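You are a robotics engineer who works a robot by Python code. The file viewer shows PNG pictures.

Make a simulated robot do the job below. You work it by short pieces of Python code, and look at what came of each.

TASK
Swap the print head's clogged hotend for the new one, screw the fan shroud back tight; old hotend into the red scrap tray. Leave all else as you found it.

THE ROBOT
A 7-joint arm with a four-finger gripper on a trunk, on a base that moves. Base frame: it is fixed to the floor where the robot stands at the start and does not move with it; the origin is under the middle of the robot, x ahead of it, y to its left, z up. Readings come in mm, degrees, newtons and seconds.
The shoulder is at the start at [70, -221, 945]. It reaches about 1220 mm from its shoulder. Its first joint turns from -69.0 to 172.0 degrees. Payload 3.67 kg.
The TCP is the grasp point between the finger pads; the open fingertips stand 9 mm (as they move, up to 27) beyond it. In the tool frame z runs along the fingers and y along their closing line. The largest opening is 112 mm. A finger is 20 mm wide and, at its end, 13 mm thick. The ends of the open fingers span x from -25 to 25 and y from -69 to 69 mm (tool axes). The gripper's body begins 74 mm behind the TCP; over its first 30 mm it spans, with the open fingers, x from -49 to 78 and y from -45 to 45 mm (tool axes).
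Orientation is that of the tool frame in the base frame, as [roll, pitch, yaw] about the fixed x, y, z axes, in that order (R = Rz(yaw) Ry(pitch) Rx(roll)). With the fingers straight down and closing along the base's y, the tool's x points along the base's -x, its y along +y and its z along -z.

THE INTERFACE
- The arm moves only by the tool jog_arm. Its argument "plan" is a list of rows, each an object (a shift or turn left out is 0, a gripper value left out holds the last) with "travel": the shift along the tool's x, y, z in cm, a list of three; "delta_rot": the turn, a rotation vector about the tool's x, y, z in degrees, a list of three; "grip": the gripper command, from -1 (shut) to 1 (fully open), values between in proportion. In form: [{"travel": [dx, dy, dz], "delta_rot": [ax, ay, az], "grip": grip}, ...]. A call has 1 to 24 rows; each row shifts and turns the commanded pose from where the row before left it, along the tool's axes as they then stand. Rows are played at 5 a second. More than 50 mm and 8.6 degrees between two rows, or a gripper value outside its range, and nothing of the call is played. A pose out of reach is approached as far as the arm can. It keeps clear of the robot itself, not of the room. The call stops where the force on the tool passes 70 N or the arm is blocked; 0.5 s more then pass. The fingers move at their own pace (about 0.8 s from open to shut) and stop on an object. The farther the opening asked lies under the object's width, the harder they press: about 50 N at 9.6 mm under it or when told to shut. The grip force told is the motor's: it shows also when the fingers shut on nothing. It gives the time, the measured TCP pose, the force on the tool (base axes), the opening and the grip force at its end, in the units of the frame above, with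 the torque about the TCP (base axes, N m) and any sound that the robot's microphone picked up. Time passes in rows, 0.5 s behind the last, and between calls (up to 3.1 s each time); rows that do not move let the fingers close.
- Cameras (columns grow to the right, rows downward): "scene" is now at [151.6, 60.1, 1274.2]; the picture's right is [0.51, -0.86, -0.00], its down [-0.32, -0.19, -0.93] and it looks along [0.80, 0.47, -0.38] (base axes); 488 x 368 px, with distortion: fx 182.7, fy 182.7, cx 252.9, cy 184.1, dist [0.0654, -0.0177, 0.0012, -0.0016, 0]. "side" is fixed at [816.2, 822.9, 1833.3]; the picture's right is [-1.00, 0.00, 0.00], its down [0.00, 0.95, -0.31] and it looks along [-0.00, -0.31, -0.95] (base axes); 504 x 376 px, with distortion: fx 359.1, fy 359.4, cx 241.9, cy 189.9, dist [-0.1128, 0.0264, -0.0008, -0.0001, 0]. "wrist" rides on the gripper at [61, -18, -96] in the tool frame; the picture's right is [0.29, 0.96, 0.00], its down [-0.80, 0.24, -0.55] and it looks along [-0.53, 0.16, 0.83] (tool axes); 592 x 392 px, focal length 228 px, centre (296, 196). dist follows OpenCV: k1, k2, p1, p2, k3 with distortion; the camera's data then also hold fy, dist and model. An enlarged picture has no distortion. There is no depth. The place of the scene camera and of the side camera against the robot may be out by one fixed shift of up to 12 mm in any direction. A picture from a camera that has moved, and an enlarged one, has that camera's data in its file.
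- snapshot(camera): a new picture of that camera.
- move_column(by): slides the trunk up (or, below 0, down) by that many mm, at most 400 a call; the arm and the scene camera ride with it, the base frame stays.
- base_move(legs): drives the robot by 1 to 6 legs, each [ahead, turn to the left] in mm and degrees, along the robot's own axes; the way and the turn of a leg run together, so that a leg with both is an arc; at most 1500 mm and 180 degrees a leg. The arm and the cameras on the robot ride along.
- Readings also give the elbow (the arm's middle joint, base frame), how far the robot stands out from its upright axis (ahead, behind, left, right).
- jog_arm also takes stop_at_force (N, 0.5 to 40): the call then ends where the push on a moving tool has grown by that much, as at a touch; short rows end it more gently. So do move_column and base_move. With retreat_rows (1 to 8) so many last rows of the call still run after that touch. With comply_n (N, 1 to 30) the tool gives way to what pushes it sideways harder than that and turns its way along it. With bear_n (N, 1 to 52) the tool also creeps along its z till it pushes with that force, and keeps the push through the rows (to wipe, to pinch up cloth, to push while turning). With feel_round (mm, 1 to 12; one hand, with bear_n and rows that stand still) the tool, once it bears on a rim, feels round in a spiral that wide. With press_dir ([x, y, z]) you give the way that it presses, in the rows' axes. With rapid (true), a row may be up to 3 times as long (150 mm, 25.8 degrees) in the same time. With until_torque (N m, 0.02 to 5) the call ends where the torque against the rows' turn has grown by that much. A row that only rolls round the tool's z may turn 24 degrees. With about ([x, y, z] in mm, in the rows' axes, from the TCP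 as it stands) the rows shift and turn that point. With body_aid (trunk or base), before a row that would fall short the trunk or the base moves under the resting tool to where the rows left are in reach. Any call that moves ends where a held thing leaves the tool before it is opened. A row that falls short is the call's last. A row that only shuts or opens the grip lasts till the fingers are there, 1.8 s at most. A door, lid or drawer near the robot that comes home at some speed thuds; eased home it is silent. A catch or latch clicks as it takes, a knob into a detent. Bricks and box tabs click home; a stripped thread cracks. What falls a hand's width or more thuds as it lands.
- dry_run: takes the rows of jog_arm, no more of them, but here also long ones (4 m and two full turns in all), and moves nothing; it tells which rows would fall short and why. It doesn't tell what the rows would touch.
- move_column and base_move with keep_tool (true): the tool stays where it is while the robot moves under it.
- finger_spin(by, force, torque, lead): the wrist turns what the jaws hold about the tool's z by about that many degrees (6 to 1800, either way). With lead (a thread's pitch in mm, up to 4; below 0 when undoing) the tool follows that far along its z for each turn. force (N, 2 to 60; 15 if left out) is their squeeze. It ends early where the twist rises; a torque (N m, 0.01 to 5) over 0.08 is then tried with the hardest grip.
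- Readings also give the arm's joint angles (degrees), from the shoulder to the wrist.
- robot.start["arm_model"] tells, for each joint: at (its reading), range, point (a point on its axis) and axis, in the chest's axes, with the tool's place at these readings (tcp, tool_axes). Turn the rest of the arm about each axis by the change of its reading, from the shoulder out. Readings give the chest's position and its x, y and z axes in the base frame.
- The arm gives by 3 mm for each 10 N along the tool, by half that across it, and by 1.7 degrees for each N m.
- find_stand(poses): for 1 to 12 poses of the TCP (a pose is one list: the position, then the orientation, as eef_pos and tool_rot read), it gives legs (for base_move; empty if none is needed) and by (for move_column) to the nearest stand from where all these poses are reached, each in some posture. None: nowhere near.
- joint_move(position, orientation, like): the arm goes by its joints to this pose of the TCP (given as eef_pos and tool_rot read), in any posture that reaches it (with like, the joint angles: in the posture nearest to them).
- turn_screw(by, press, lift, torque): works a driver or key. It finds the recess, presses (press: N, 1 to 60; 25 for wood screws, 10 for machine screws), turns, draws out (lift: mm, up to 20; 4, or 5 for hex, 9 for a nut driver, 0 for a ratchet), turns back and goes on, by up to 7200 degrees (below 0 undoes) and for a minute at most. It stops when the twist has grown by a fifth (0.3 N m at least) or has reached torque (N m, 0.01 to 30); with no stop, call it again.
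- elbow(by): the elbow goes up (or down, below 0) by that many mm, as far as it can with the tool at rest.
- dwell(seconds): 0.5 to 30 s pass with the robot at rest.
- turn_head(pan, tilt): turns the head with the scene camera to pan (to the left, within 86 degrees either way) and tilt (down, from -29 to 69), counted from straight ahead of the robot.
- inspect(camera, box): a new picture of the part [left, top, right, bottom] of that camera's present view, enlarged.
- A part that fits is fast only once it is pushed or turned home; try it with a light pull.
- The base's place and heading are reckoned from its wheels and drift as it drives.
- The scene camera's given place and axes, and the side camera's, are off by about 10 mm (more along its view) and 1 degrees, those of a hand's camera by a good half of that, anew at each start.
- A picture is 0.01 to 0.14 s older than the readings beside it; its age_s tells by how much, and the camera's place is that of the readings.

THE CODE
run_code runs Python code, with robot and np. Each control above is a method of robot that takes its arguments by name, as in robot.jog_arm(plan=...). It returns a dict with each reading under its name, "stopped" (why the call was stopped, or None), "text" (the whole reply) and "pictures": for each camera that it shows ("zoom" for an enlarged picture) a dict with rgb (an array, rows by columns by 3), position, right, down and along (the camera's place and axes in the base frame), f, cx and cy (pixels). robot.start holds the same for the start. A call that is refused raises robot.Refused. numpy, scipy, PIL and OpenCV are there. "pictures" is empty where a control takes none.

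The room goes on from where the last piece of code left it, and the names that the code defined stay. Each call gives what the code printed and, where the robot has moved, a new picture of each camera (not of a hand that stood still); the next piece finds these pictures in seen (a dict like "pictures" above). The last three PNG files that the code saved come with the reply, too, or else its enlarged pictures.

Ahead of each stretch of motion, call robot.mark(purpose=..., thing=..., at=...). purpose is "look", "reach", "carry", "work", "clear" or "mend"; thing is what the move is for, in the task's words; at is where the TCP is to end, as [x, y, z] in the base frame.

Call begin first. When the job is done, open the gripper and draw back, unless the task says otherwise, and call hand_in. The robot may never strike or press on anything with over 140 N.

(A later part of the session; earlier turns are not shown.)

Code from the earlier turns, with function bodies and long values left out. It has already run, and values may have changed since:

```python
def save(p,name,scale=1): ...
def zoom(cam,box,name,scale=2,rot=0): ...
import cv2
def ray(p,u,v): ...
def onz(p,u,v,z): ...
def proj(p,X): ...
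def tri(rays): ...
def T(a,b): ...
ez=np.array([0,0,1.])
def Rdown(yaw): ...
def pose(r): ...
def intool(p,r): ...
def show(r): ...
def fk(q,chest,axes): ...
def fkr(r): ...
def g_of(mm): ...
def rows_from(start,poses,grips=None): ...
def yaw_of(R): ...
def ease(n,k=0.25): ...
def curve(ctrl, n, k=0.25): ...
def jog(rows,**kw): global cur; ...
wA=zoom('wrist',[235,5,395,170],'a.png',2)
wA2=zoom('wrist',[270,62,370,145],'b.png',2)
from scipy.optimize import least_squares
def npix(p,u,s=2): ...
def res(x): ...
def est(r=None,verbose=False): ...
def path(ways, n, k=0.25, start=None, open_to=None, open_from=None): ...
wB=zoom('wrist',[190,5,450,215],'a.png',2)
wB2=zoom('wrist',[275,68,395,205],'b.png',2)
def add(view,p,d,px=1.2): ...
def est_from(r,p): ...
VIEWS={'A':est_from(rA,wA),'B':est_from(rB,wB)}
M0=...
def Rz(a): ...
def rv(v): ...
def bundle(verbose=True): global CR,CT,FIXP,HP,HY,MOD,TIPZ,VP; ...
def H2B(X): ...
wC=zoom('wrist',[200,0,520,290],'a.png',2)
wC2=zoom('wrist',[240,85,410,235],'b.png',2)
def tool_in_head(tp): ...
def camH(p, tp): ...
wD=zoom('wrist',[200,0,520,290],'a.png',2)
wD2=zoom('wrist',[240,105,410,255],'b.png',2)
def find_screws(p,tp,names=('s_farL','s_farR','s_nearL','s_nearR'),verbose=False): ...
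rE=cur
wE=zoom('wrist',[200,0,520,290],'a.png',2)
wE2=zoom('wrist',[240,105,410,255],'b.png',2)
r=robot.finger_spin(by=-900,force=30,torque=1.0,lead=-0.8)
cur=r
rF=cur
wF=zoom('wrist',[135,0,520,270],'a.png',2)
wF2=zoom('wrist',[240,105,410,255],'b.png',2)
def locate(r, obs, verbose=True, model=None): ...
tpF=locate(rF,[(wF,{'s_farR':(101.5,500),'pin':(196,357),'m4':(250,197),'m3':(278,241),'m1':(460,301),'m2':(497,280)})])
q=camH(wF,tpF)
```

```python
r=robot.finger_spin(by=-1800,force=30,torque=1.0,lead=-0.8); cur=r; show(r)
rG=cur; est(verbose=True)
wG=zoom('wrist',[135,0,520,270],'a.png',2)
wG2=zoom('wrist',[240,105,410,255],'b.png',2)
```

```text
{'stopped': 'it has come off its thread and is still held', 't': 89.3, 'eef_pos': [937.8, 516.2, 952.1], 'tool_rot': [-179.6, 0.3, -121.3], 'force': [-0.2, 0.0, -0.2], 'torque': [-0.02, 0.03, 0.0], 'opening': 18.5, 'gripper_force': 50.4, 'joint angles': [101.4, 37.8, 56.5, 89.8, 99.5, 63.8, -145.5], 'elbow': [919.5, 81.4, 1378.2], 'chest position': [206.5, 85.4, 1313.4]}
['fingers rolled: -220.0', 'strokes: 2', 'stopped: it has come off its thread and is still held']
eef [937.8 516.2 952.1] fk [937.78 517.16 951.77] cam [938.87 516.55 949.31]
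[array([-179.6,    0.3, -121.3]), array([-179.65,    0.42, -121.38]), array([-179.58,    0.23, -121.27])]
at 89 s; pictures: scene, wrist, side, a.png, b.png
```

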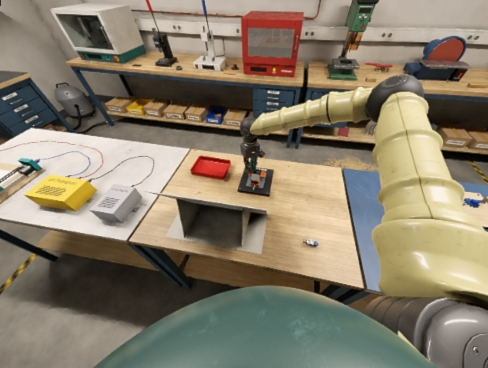

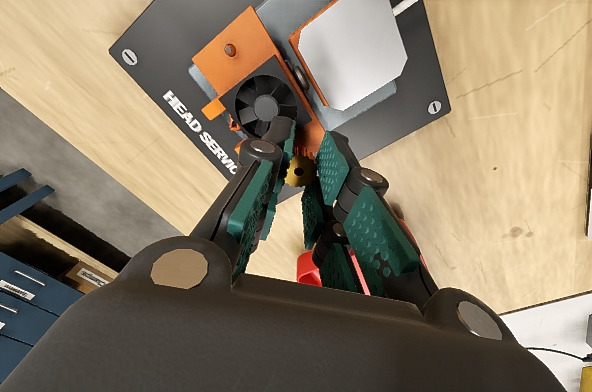

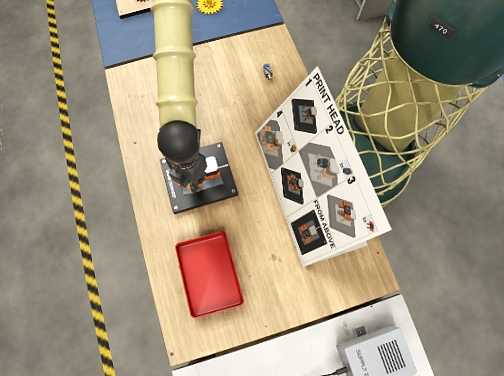

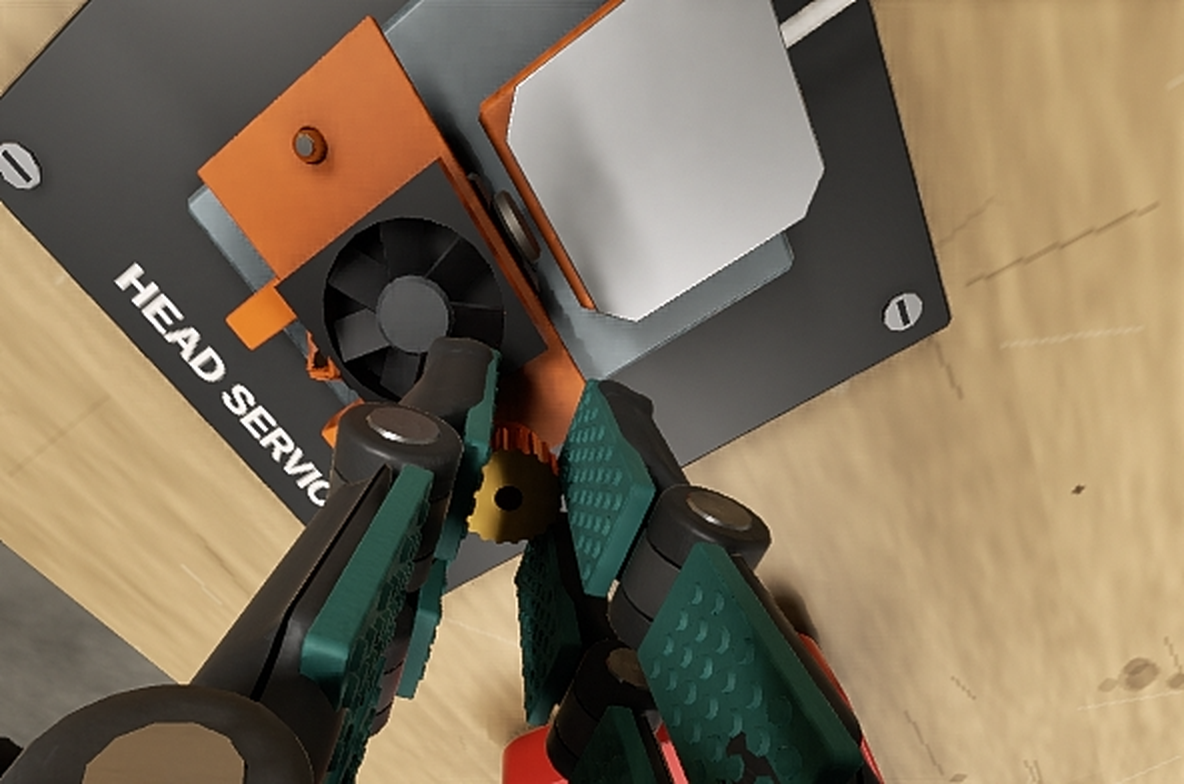

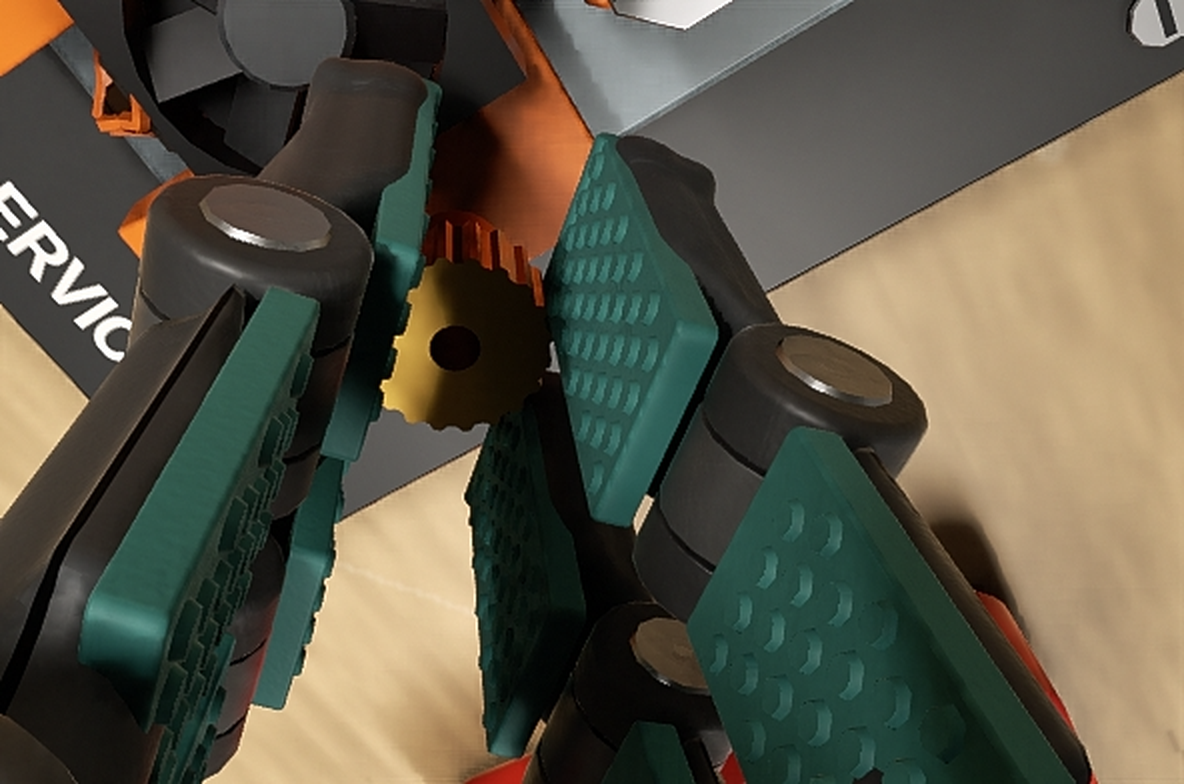

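```python
add('G',wG,{'s_nearL':(902.5,312),'pin':(305,144),'m3':(507,141),'m4':(514,88),'m1':(595,310),'m2':(637,321)},1.3)
wG3=robot.inspect(camera='wrist',box=[90,20,250,130])['pictures']['zoom']
sc_=find_screws(wG3,est_from(rG,wG),names=['s_farR'],verbose=True)
add('G',wG3,{k:(v[0]-.5,v[1]-.5) for k,v in sc_.items()},2)
VIEWS['G']=est_from(rG,wG)
bundle()
print(tool_in_head(VP['G']))
def triH(L): return tri([ray(camH(p,VP[v] if isinstance(v,str) else v),u[0]/2,u[1]/2) for v,p,u in L])
print('speck',triH([('A',wA,(1145,635)),('B',wB,(1074,466)),('C',wC,(926,410)),('D',wD,(968,431))]))
print('speck2',triH([('A',wA,(6,151)),('G',wG,(1078,490))]))
print('duct R low rear',triH([('B',wB2,(686,217)),('C',wC2,(806,207)),('D',wD2,(848,138)),('A',wA2,(829,362))]))
print('duct L low rear',triH([('B',wB2,(501,153)),('C',wC2,(585,140)),('D',wD2,(596,65))]))
print('duct R top rear',triH([('B',wB2,(698,238)),('C',wC2,(831,247)),('D',wD2,(872,187))]))
print('duct R top front',triH([('B',wB2,(782,110)),('C',wC2,(931,92)),('G',wG,(226,320))]))
print('plate farR',triH([('B',wB2,(869,158)),('C',wC2,(1019,143)),('D',wD2,(1078,68)),('G',wG,(187,204))]))
print('base farR',triH([('A',wA,(942,538)),('B',wB,(1021,226)),('C',wC,(906,198)),('D',wD,(961,202))]))
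def camT(p):
    q=dict(p); q['position']=CT.copy(); q['right'],q['down'],q['along']=CR[:,0],CR[:,1],CR[:,2]; return q
print('nut top in tool',tri([ray(camT(wG2),455/2,348/2),(np.zeros(3),ez)]))
zoom('scene',[228,150,284,192],'a.png',2)
zoom('side',[165,145,225,200],'b.png',2)
```

```text
s_farR [305.19 266.36] 101.42427
rms 0.5402935304299783 max 3.5647052118457965
head [948.49 482.72 874.2 ] 17.621872937807677 [0.33 0.35 0.78 0.09]
cam [  59.67  -18.73 -100.61] [ 0.04 -0.18  0.59] [0.3  0.24 0.52 0.08 0.1  0.07]
fingers [24.99  4.92  0.12] {36.0: np.float64(26.59483396078173), 80.1: np.float64(21.029064541151044), 111.8: np.float64(9.03176840903663)}
A [-0.18 -0.3  -0.2  -0.04 -0.01  0.02]
B [ 0.38  0.34 -0.08  0.03  0.   -0.01]
C [ 0.32  0.17  0.22 -0.   -0.02  0.01]
D [-0.19  0.01  0.14  0.01  0.02 -0.04]
E [ 0.49 -0.03 -0.16 -0.02 -0.01  0.01]
G [-0.91 -0.22  0.08  0.01  0.01 -0.01]
side [-10.9    9.02  -3.35   0.04  -0.06   0.69]
scene [-3.78  3.64  1.32 -0.17  0.25  0.71]
s_farR [ 67.68 -72.48  -3.64]
s_farL [67.68 72.91 -3.64]
s_nearR [-97.78 -72.48  -3.64]
s_nearL [-97.77  72.91  -3.64]
nut [-0.04 34.96 51.04]
fan [ 0.   -0.   36.76]
pin [ -0.14 -35.03  31.1 ]
motor [-53.15  -0.09  49.84]
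sh_nearL [-21.83  43.83  26.61]
sh_nearR [-21.76 -43.57  27.18]
sh_farR [ 21.73 -43.76  26.75]
sh_farL [21.58 44.   27.47]
f_nearL [-20.07  19.81  36.13]
f_nearR [-19.82 -20.11  36.7 ]
f_farR [ 19.84 -20.1   36.27]
f_farL [19.73 20.22 37.37]
m1 [-32.23  15.53  50.56]
m2 [-37.55  20.89  50.47]
m3 [-32.15 -15.47  50.72]
m4 [-37.06 -20.55  51.02]
(array([-0.52, 35.51, 76.95]), array([-179.62,    0.32, -138.95]))
speck (array([ 54.33, -31.97, 125.84]), [45.35, 12.7, 19.46, 28.17])
speck2 (array([-140.33,  174.34,  -25.11]), [0.1, 0.1])
duct R low rear (array([ 22.93, -14.18,   8.85]), [0.78, 0.57, 0.45, 0.71])
duct L low rear (array([23.81, 22.4 , 12.24]), [0.14, 0.07, 0.09])
duct R top rear (array([ 22.79, -11.9 ,  28.13]), [0.22, 0.19, 0.09])
duct R top front (array([ 43.45, -20.92,  14.69]), [0.06, 0.15, 0.2])
plate farR (array([ 39.11, -45.  ,  -1.46]), [0.18, 0.18, 0.21, 0.12])
base farR (array([ 78.51, -83.49,  -7.1 ]), [0.11, 0.29, 0.28, 0.09])
nut top in tool (array([-0.  , -0.01, 17.72]), [0.01, 0.01])
at 89 s; pictures: a.png, b.png
```

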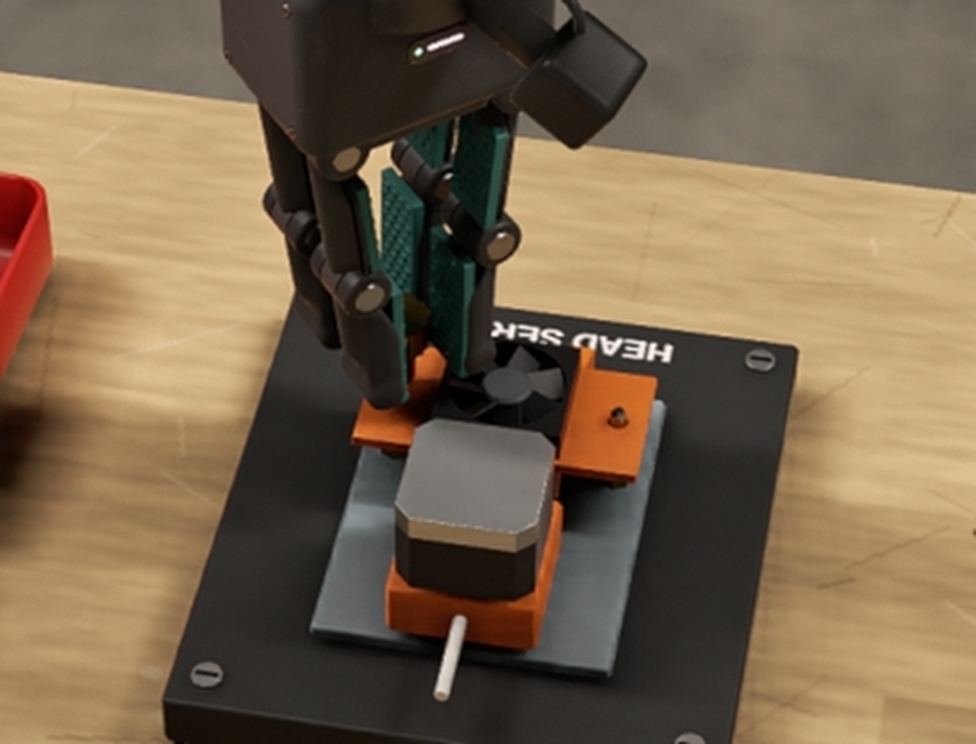

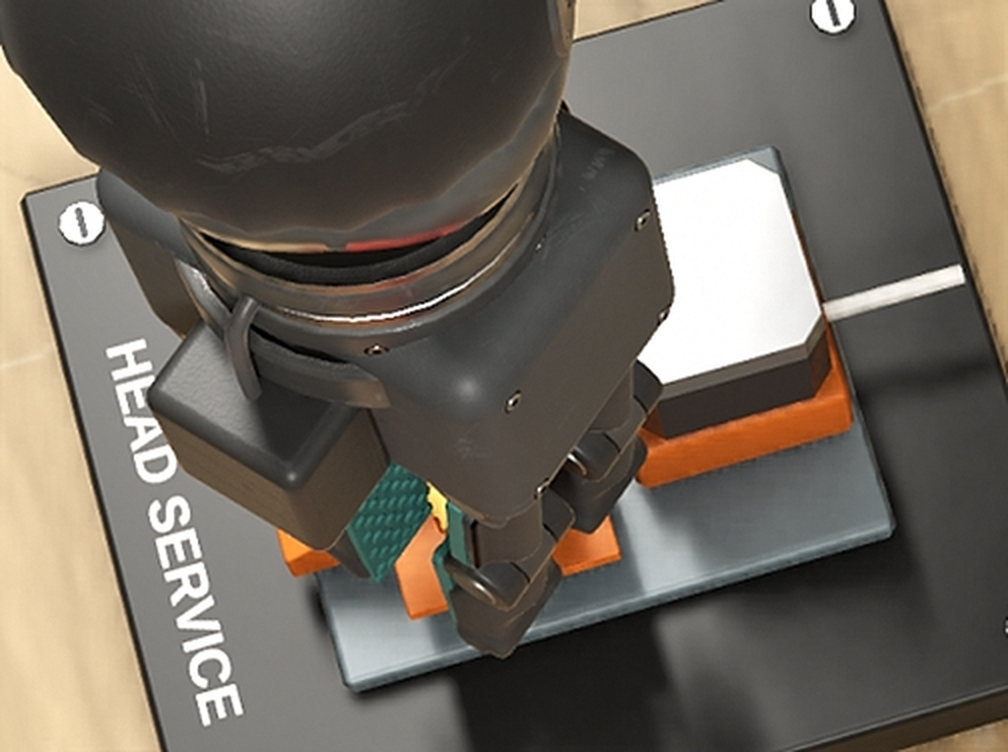

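```python
def path(ways,n,k=0.25,start=None,open_to=None,open_from=None,open_at=0):
    t,R=start or est()
    y0=yaw_of(R); y0+=360*round((ways[0][3]-y0)/360)
    c=curve([[*t,y0]]+[list(w) for w in ways],n,k)
    ps=[(p[:3],Rdown(p[3])) for p in c]
    gr=None
    if open_to is not None:
        o0=cur['opening'] if open_from is None else open_from
        m=max(1,min(n-1-open_at,int(abs(open_to-o0)/8)))
        gr=[g_of(o0+(open_to-o0)*(i+1-open_at)/m) if open_at<=i<m+open_at else None for i in range(n)]
    return rows_from((t,R),ps,gr)
def hw(x,y,z,yaw=0): return [*H2B([x,y,z]),HY+yaw]
def lim(rows): return max(np.linalg.norm(x.get('travel',[0])) for x in rows),max(np.linalg.norm(x.get('delta_rot',[0])) for x in rows)
def fl(X): return [round(float(x),1) for x in X]
NUTP=(55,-150)
robot.mark(purpose='carry',thing='thumb nut of the fan shroud',at=fl(H2B([*NUTP,16.6])))
rows=path([hw(0,35,92,221),hw(0,35,118,210),hw(*NUTP,118,105),hw(*NUTP,40,90),hw(*NUTP,22,90)],24,0.15,start=VP['G'])
print(lim(rows))
if lim(rows)[1]>8.5:
    rows=path([hw(0,35,92,221),hw(0,35,118,208),hw(*NUTP,118,122),hw(*NUTP,40,90),hw(*NUTP,22,90)],24,0.15,start=VP['G']); print(lim(rows))
r=jog(rows); tp=est(verbose=True); print(tool_in_head(tp))
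rH=cur
wH=zoom('wrist',[135,0,520,270],'a.png',2)
wH2=zoom('wrist',[240,105,410,255],'b.png',2)
sH=zoom('side',[174,152,226,194],'c.png',2)
```

```text
(np.float64(1.397301570243019), np.float64(8.74536428870142))
(np.float64(1.397301570243019), np.float64(8.314796860505883))
{'stopped': None, 't': 94.4, 'eef_pos': [1046.3, 356.6, 895.7], 'tool_rot': [180.0, 0.0, 107.8], 'force': [0.5, 0.2, -0.7], 'torque': [-0.01, -0.01, -0.03], 'opening': 18.5, 'gripper_force': 49.8, 'joint angles': [105.1, 49.4, 43.6, 89.7, 102.0, 55.8, -29.3], 'elbow': [931.3, -30.6, 1386.2], 'chest position': [207.2, 83.9, 1315.2]}
["joints allow a turn about the tool's z of: [230.0, -140.0]"]
eef [1046.3  356.6  895.7] fk [1047.05  355.21  897.44] cam [1047.92  354.67  895.08]
[array([180. ,   0. , 107.8]), array([-180.  ,   -0.03,  107.72]), array([179.95,  -0.13, 107.85])]
(array([  55.46, -151.11,   21.88]), array([179.98,  -0.05,  90.17]))
at 94 s; pictures: scene, wrist, side, a.png, b.png, c.png
```

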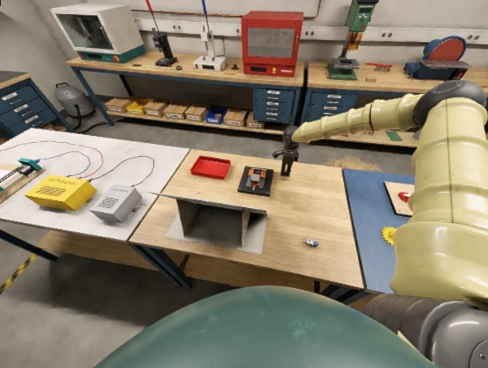

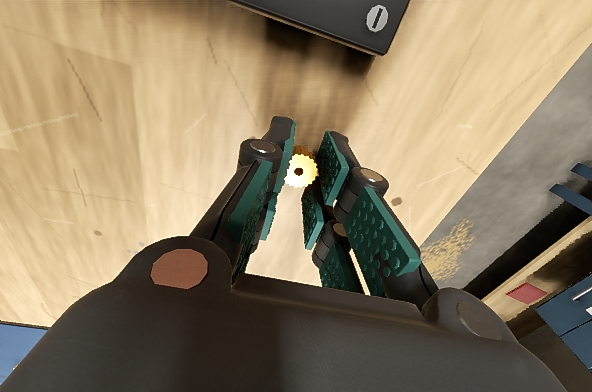

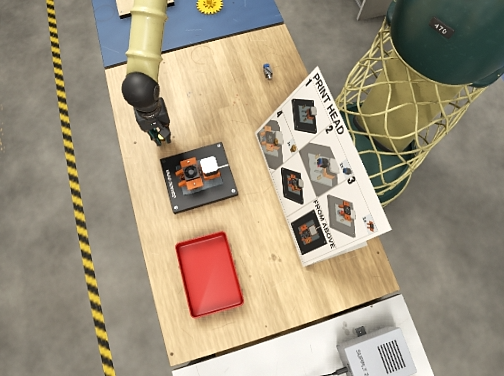

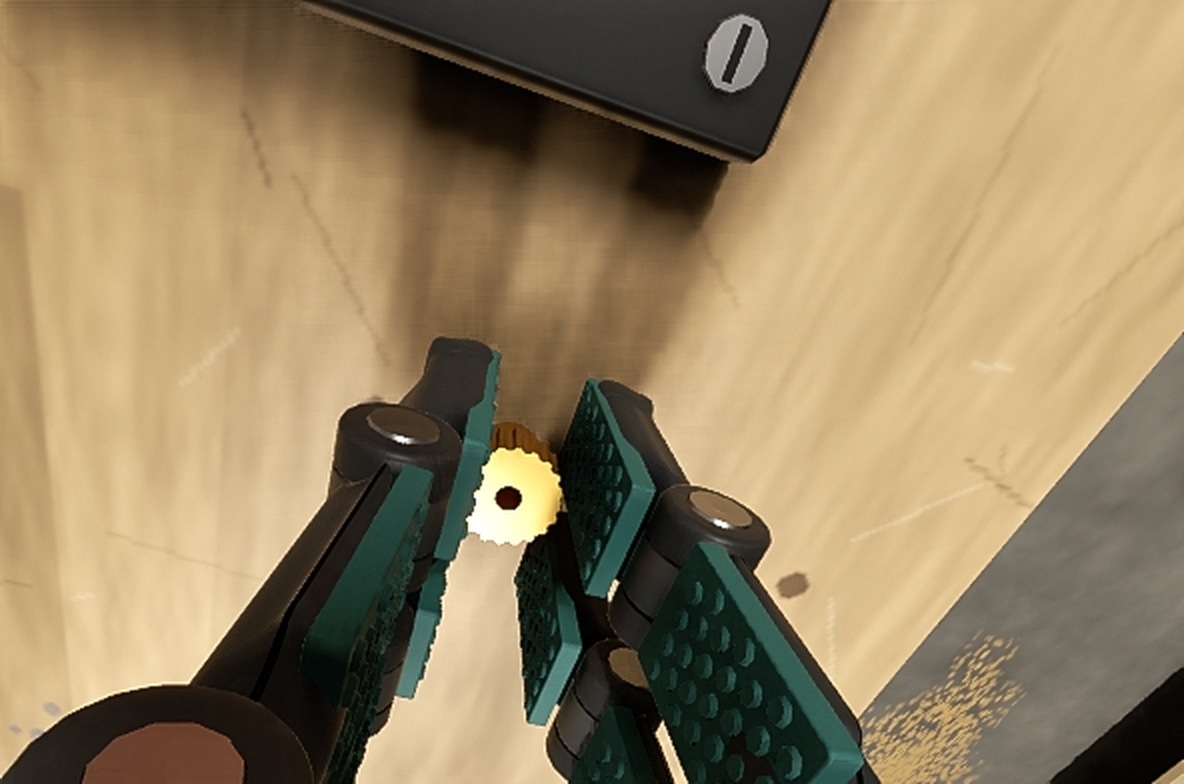

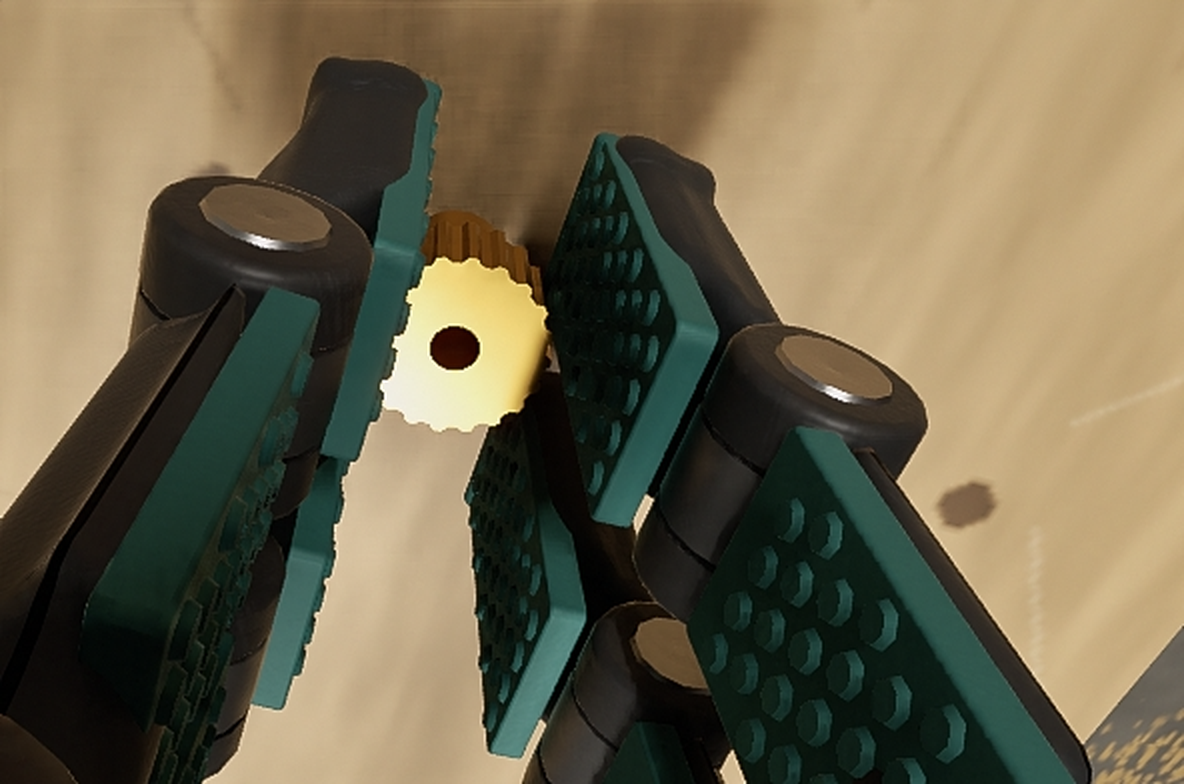

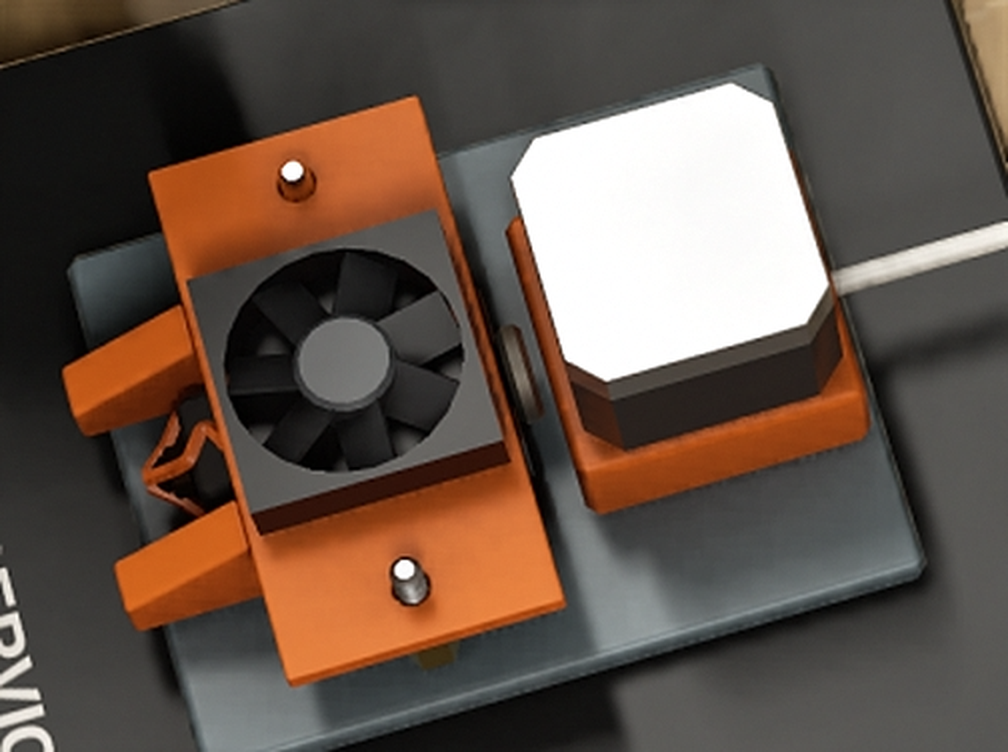

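```python
r=jog([{'travel':[0,0,0.15]}]*2+[{'travel':[0,0,0.06]}]*10,stop_at_force=2.5); tp=est(verbose=True); print(tool_in_head(tp))
tpNut=tp
wI2=zoom('wrist',[240,105,410,255],'b.png',2)
```

```text
{'stopped': "stopped in row 12: the force on the tool changed by as much as was asked; the commanded pose now lies on the row's line, as far along as the tool got", 't': 97.2, 'eef_pos': [1046.7, 355.0, 890.5], 'tool_rot': [180.0, 0.0, 107.8], 'force': [-0.6, 0.2, -0.2], 'torque': [0.02, -0.05, -0.01], 'opening': 18.5, 'gripper_force': 49.7, 'joint angles': [104.7, 49.2, 43.5, 89.5, 101.9, 55.4, -29.3], 'elbow': [931.6, -28.7, 1377.9], 'chest position': [206.9, 83.6, 1315.2]}
["joints allow a turn about the tool's z of: [230.0, -140.0]", "stopped in row 12: the force on the tool changed by as much as was asked; the commanded pose now lies on the row's line, as far along as the tool got"]
eef [1046.7  355.   890.5] fk [1046.55  355.1   892.57] cam [1046.73  354.79  890.16]
[array([180. ,   0. , 107.8]), array([179.97,  -0.  , 107.79]), array([-179.93,   -0.11,  107.86])]
(array([  54.89, -151.49,   16.88]), array([-179.99,   -0.04,   90.19]))
at 97 s; pictures: scene, wrist, side, b.png
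```

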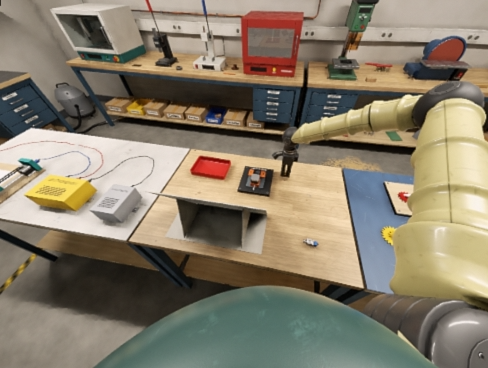

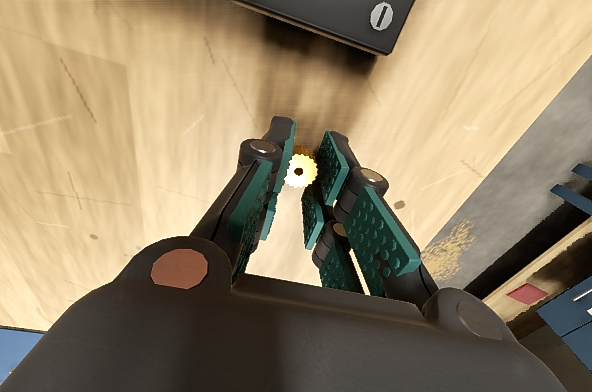

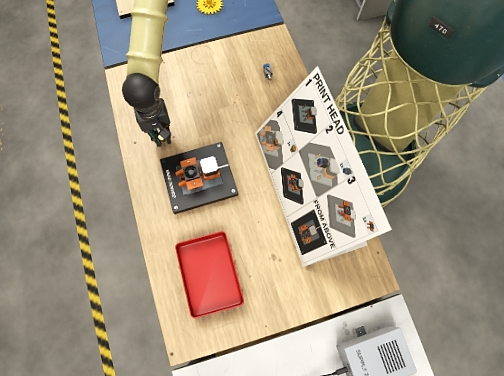

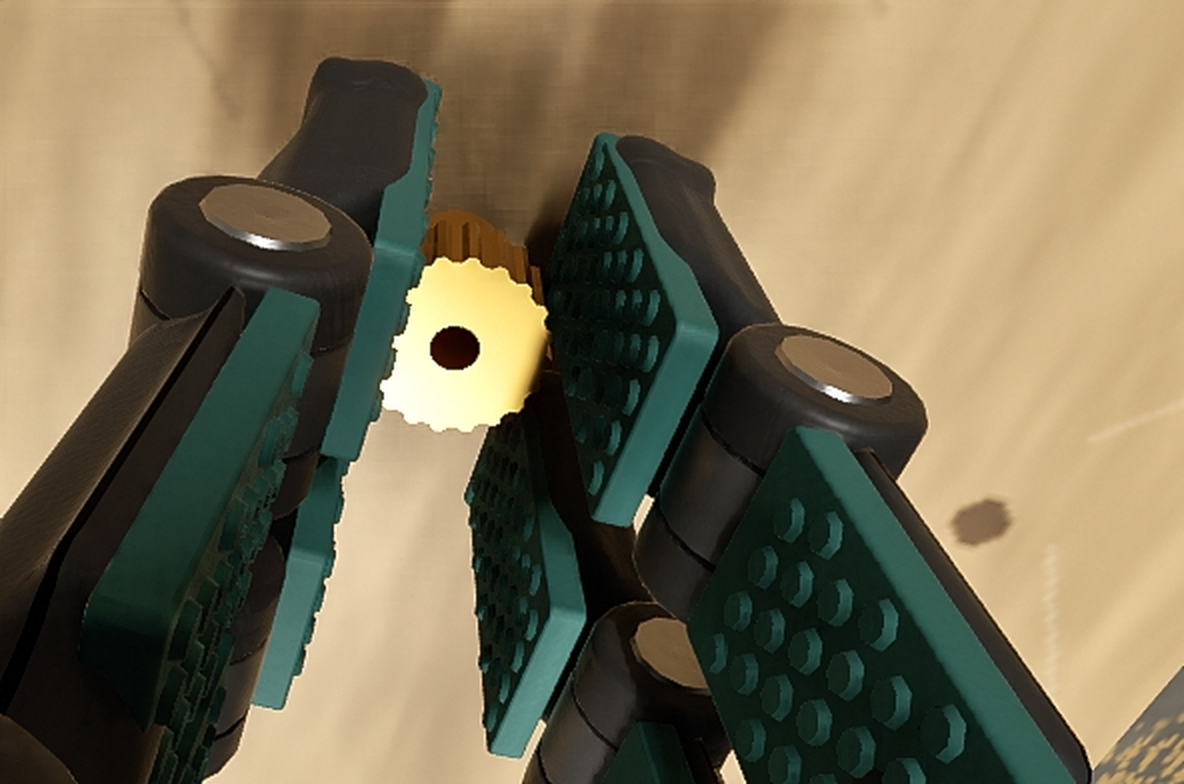

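```python
robot.mark(purpose='clear',thing='thumb nut of the fan shroud',at=fl(tpNut[0]))
r=jog([{'grip':g_of(32)}])
wI3=zoom('wrist',[240,105,410,255],'c.png',2); rI3=cur
tp=est(); tpNut=((tp[0]+tpNut[0])/2,tp[1])
robot.mark(purpose='reach',thing='fan shroud',at=fl(H2B([0,0,56.5])))
rows=path([hw(55,-151,45,90),hw(55,-151,100,75),hw(0,0,105,3),hw(0,0,72,0)],18,0.15,start=tpNut,open_to=50,open_at=4); print(lim(rows))
r=jog(rows); tp=est(verbose=True); print(tool_in_head(tp))
rJ=cur
wJ=zoom('wrist',[135,0,520,270],'a.png',2)
wJ2=zoom('wrist',[215,70,405,220],'b.png',2)
```

```text
{'stopped': None, 't': 97.8, 'eef_pos': [1047.2, 354.9, 890.0], 'tool_rot': [180.0, 0.0, 107.8], 'force': [-0.8, -0.1, 0.1], 'torque': [0.01, 0.02, -0.02], 'opening': 31.9, 'gripper_force': 0.0, 'joint angles': [104.6, 49.2, 43.5, 89.4, 101.9, 55.4, -29.4], 'elbow': [931.6, -28.7, 1377.9], 'chest position': [206.9, 83.8, 1315.2]}
['mean force: [0.01, -0.24, -0.02]', "joints allow a turn about the tool's z of: [230.0, -140.0]"]
(np.float64(1.5492410706664976), np.float64(7.877200364238724))
{'stopped': None, 't': 101.8, 'eef_pos': [948.5, 483.2, 945.1], 'tool_rot': [179.9, 0.1, 17.5], 'force': [-0.8, 0.1, -0.5], 'torque': [0.0, -0.01, 0.0], 'opening': 49.3, 'gripper_force': 0.1, 'joint angles': [111.0, 34.2, 39.4, 91.7, 110.4, 53.0, 71.1], 'elbow': [901.0, 91.6, 1445.6], 'chest position': [206.7, 84.2, 1315.2]}
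["joints allow a turn about the tool's z of: [130.0, -240.0]"]
eef [948.5 483.2 945.1] fk [949.36 484.   947.1 ] cam [949.48 483.65 944.94]
[array([179.9,   0.1,  17.5]), array([179.99,   0.01,  17.48]), array([179.95,  -0.07,  17.53])]
(array([ 0.87,  0.66, 71.52]), array([179.95,   0.01,  -0.12]))
at 102 s; pictures: scene, wrist, side, c.png, a.png, b.png
```

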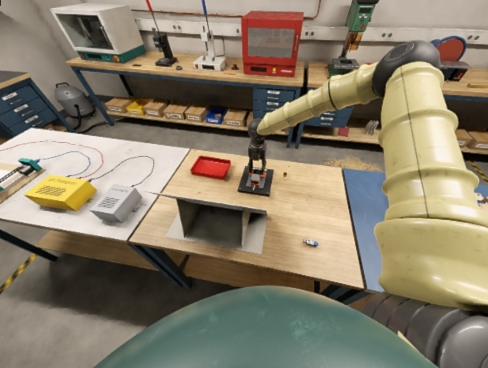

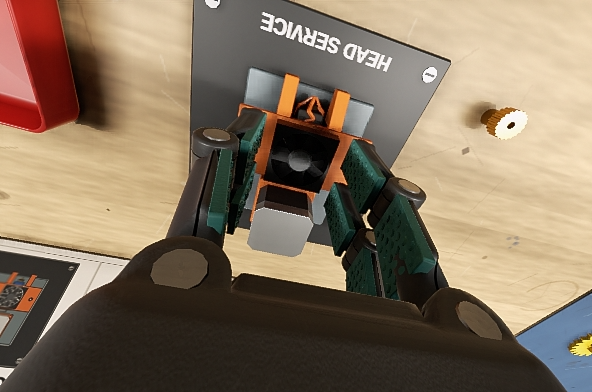

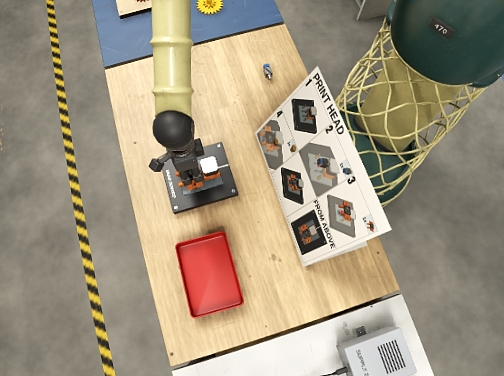

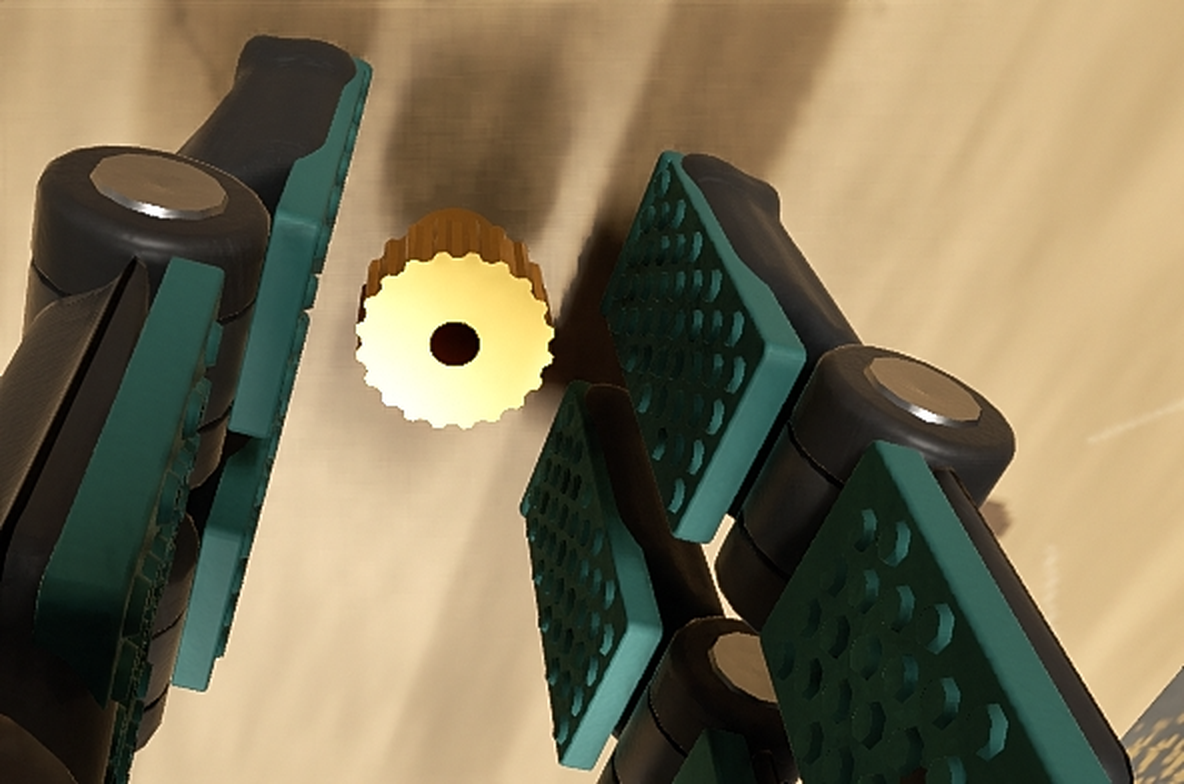

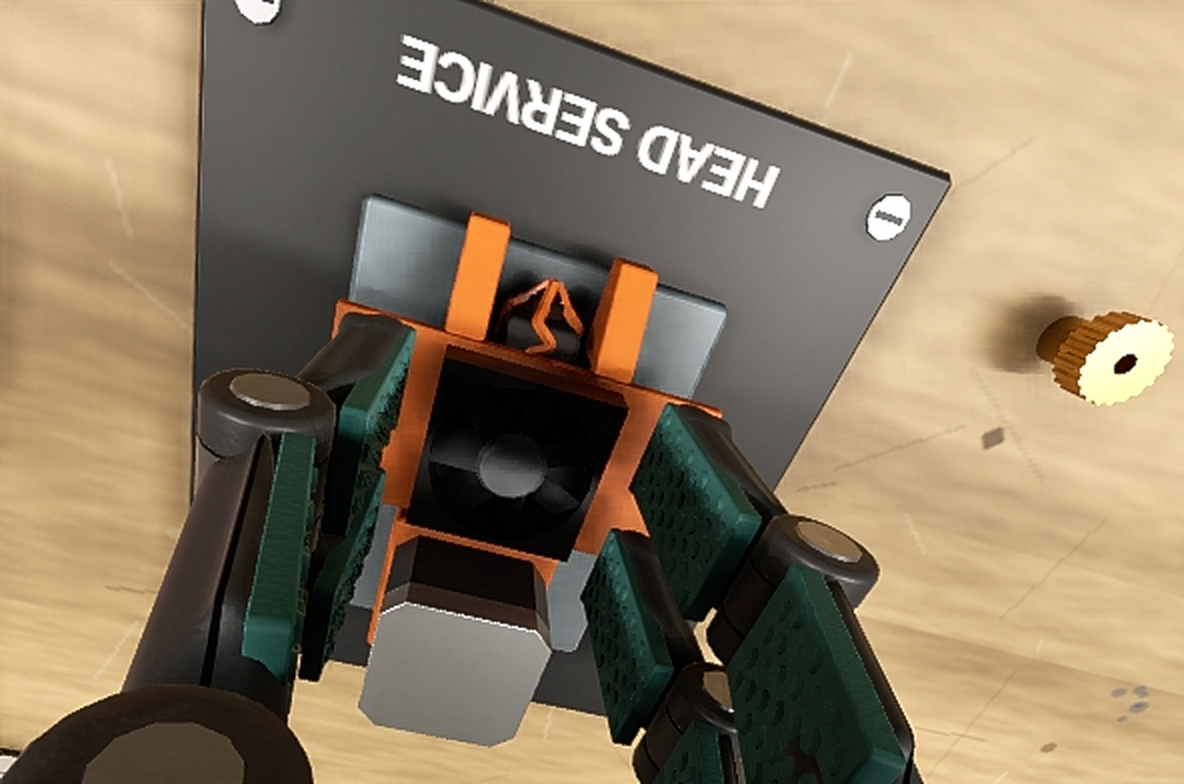

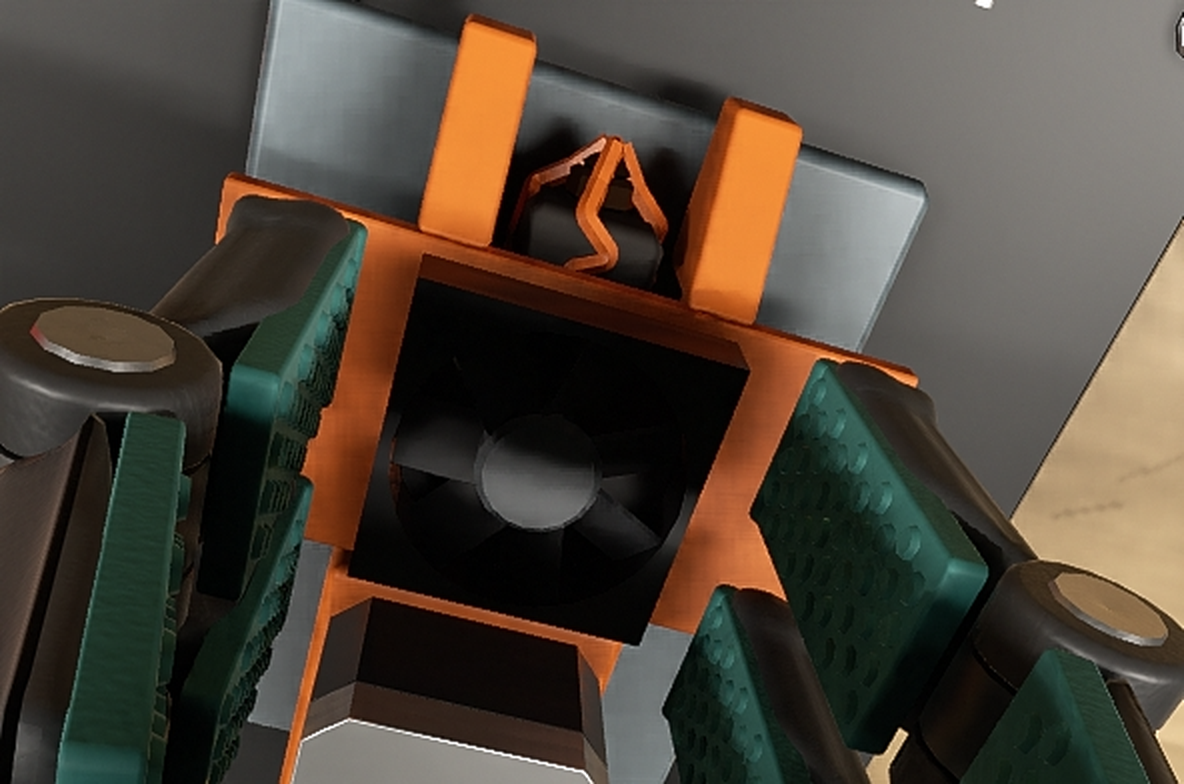

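```python
def rect(q,c,hx,hy,s=0.1,color=False):
    g=q['rgb'].astype(np.float32)
    if not color: g=g.mean(2)
    gx,gy=np.meshgrid(np.arange(-round(hx/s),round(hx/s)+1)*s,np.arange(-round(hy/s),round(hy/s)+1)*s)
    X=np.stack([c[0]+gx,c[1]+gy,np.full_like(gx,c[2])],-1)-q['position']
    u=(X@q['right'])/(X@q['along'])*q['f']+q['cx']-.5; v=(X@q['down'])/(X@q['along'])*q['f']+q['cy']-.5
    ok=(u>=0)&(v>=0)&(u<=g.shape[1]-1)&(v<=g.shape[0]-1)
    return cv2.remap(g,u.astype(np.float32),v.astype(np.float32),cv2.INTER_CUBIC,borderMode=cv2.BORDER_REPLICATE),ok
add('J',wJ,{'s_farR':(889,217.5),'m1':(407,602),'m2':(379,614),'m3':(538,631),'m4':(550,652)},1.3)
VIEWS['J']=est_from(rJ,wJ)
qD=camH(wD,VP['D'])
print(onz(qD,470/2,97/2,-5),onz(qD,800/2,207/2,-5))
tx=(onz(qD,470/2,97/2,-5)[0]+onz(qD,800/2,207/2,-5)[0])/2
TPL={}
for i,y in enumerate((-38,-19,0,19,38)):
    c=np.array([tx,y,-5.]); n='t%d'%i; M0[n]=tuple(c); MOD[n]=c; TPL[n]=rect(qD,c,7,9)[0]
    add('D',wD,{n:2*proj(qD,c)},0.8)
for n in('s_farR','s_farL'): TPL[n]=rect(camH(wC,VP['C']),MOD[n],6.5,6.5)[0]
def match(p,tp,names=None,thr=0.85,search=4):
    q=camH(p,tp); out={}
    for n in names or TPL:
        T_=TPL[n]; hy,hx=(T_.shape[0]//2)*.1,(T_.shape[1]//2)*.1
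        pa,ok=rect(q,MOD[n],hx+search,hy+search)
        m=cv2.matchTemplate(pa,T_,cv2.TM_CCOEFF_NORMED); j,i=np.unravel_index(m.argmax(),m.shape)
        if m.max()<thr or ok[j:j+T_.shape[0],i:i+T_.shape[1]].mean()<0.9: continue
        out[n]=2*proj(q,MOD[n]+np.array([i*.1-search,j*.1-search,0]))
    return out
for v,p in(('A',wA),('B',wB),('C',wC),('G',wG),('J',wJ)):
    d=match(p,VP.get(v,VIEWS[v]),['t%d'%i for i in range(5)]); print(v,list(d)); add(v,p,d,0.8)
bundle(False); print([MOD['t%d'%i] for i in range(5)])
print(tool_in_head(VP['J']))
def fix(r=None,extra=None,box=[150,0,480,200]):
    r=r or cur
    p=robot.inspect(camera='wrist',box=box)['pictures']['zoom']
    d=match(p,est_from(r,p)); print(list(d))
    return locate(r,[(p,d)]+(extra or []))
tpJ=fix()
q=camH(wJ2,VP['J']); print('fan',onz(q,539/2,474/2,36.8),[onz(q,u[0]/2,u[1]/2,36.8) for u in[(416,279),(749,371),(640,646),(347,577)]])
print('nut',onz(camH(wJ,VP['J']),1125.5/2,363/2,-1.1))
```

```text
[64.9  42.83 -5.  ] [ 66.25 -43.99  -5.  ]
A ['t0', 't1', 't2', 't3', 't4']
B ['t0', 't1', 't2', 't3', 't4']
C ['t0', 't1', 't2', 't3', 't4']
G ['t0', 't1', 't2', 't3']
J ['t0', 't1', 't2', 't3', 't4']
rms 0.49751810243049915 max 3.548300875428582
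head [948.5  482.67 874.27] 17.62107444323885 [0.31 0.33 0.75 0.09]
cam [  59.66  -18.69 -100.63] [ 0.05 -0.17  0.59] [0.28 0.23 0.52 0.07 0.09 0.07]
fingers [24.99  4.92  0.12] {36.0: np.float64(26.600020903639717), 80.1: np.float64(21.031867172256774), 111.8: np.float64(9.032549644387297)}
A [-0.1  -0.4  -0.19 -0.04 -0.    0.03]
B [ 0.38  0.28  0.03  0.02 -0.    0.01]
C [ 0.34  0.13  0.36 -0.01 -0.03  0.01]
D [-0.16 -0.03  0.29  0.01  0.01 -0.05]
E [ 0.51 -0.08 -0.09 -0.02 -0.01  0.01]
G [-0.87 -0.28  0.17  0.01  0.01 -0.02]
J [-0.16  0.35 -0.59  0.01  0.01 -0.  ]
side [-11.11   9.15  -3.24   0.03  -0.08   0.69]
scene [-3.93  3.64  1.64 -0.18  0.25  0.71]
[array([ 65.58, -37.71,  -4.25]), array([ 65.58, -18.76,  -4.24]), array([65.57,  0.21, -4.14]), array([65.58, 19.15, -4.16]), array([65.6 , 38.09, -3.97])]
(array([ 0.82,  1.1 , 70.85]), array([179.96,   0.02,  -0.12]))
['t0', 't1', 't2', 't3', 't4', 's_farR']
corr [-0.19  0.38 -0.59  0.02  0.02  0.01] res [-0.16 -0.05 -0.03 -0.01  0.11  0.03  0.28  0.08 -0.01 -0.04 -0.4  -0.16]
tool in head (array([ 0.81,  1.13, 70.85]), array([179.97,   0.03,  -0.11]))
fan [ 0.33  0.1  36.8 ] [array([19.41, 20.13, 36.8 ]), array([ 19.73, -19.78,  36.8 ]), array([-20.23, -20.23,  36.8 ]), array([-20.59,  19.95,  36.8 ])]
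nut [  55.34 -149.92   -1.1 ]
at 102 s; pictures: 095_zoom.png
```

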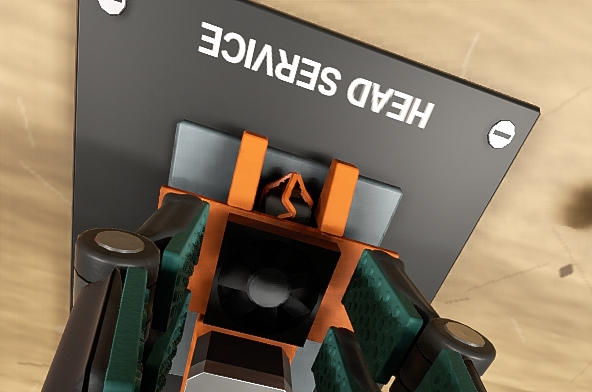

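```python
r=jog(path([hw(0,0,56.3,0.1)],4,start=VP['J']),stop_at_force=6)
tpK=fix()
```

```text
{'stopped': None, 't': 103.1, 'eef_pos': [947.5, 482.0, 931.4], 'tool_rot': [180.0, 0.1, 17.5], 'force': [-0.4, -1.2, -0.7], 'torque': [0.03, -0.01, -0.01], 'opening': 49.3, 'gripper_force': 0.1, 'joint angles': [110.0, 34.0, 39.1, 91.5, 109.8, 52.0, 71.3], 'elbow': [905.9, 99.5, 1439.8], 'chest position': [206.8, 83.8, 1315.2]}
["joints allow a turn about the tool's z of: [130.0, -240.0]"]
['t0', 't1', 't2', 't3', 't4', 's_farR']
corr [-0.13  0.45 -0.17  0.02  0.01  0.  ] res [ 0.24  0.09  0.14  0.05  0.05  0.01 -0.05 -0.03 -0.15 -0.07 -0.41 -0.14]
tool in head (array([-0.2 , -0.28, 57.02]), array([-179.98,    0.01,   -0.05]))
at 103 s; pictures: scene, wrist, side, 097_zoom.png
```

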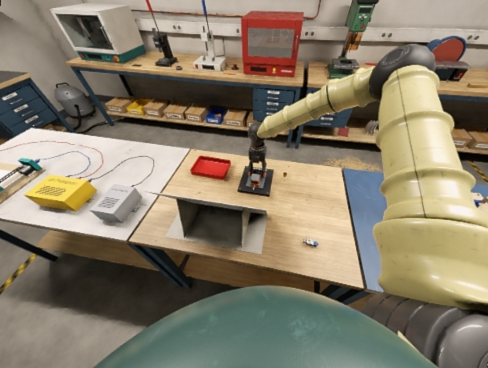

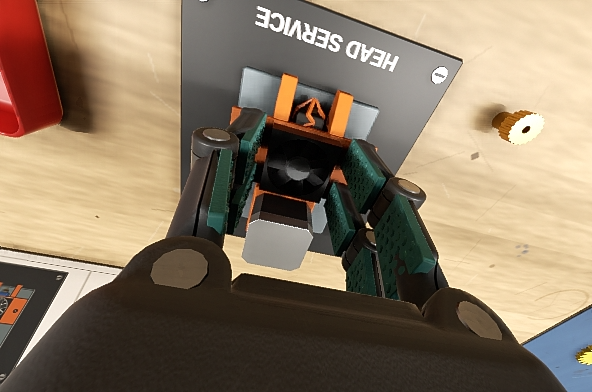

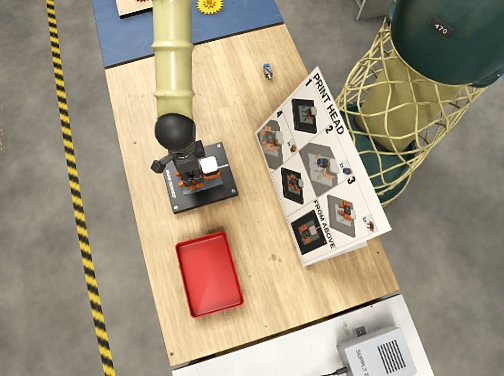

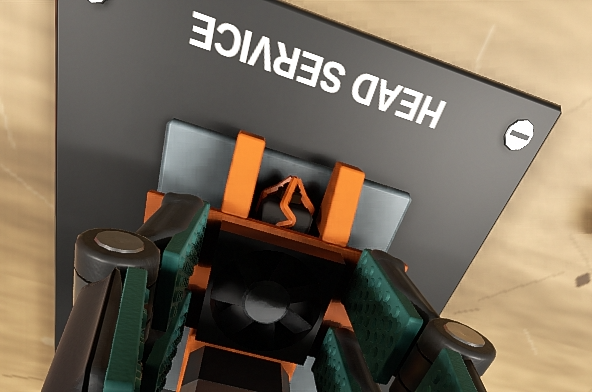

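```python
r=jog([{'grip':g_of(33)}])
tpSh=fix(); rSh=cur
SHBOX=[215,65,405,215]
wSh=zoom('wrist',SHBOX,'a.png',2)
```

```text
{'stopped': None, 't': 103.7, 'eef_pos': [948.0, 482.0, 931.3], 'tool_rot': [180.0, 0.1, 17.6], 'force': [0.4, 0.2, 1.2], 'torque': [-0.05, -0.01, 0.01], 'opening': 40.0, 'gripper_force': 32.2, 'joint angles': [109.9, 34.0, 39.1, 91.4, 109.8, 52.0, 71.2], 'elbow': [905.9, 99.5, 1439.8], 'chest position': [206.7, 83.9, 1315.2]}
['mean force: [-0.16, 0.62, -0.07]', "joints allow a turn about the tool's z of: [130.0, -240.0]"]
['t0', 't1', 't2', 't3', 't4', 's_farR']
corr [-0.1   0.48  0.06  0.02  0.   -0.03] res [ 0.15  0.3   0.18  0.38 -0.08 -0.3  -0.08 -0.25 -0.07 -0.18 -0.27  0.04]
tool in head (array([ 0.26, -0.4 , 56.88]), array([-179.99,    0.01,   -0.03]))
at 104 s; pictures: scene, wrist, side, a.png
```

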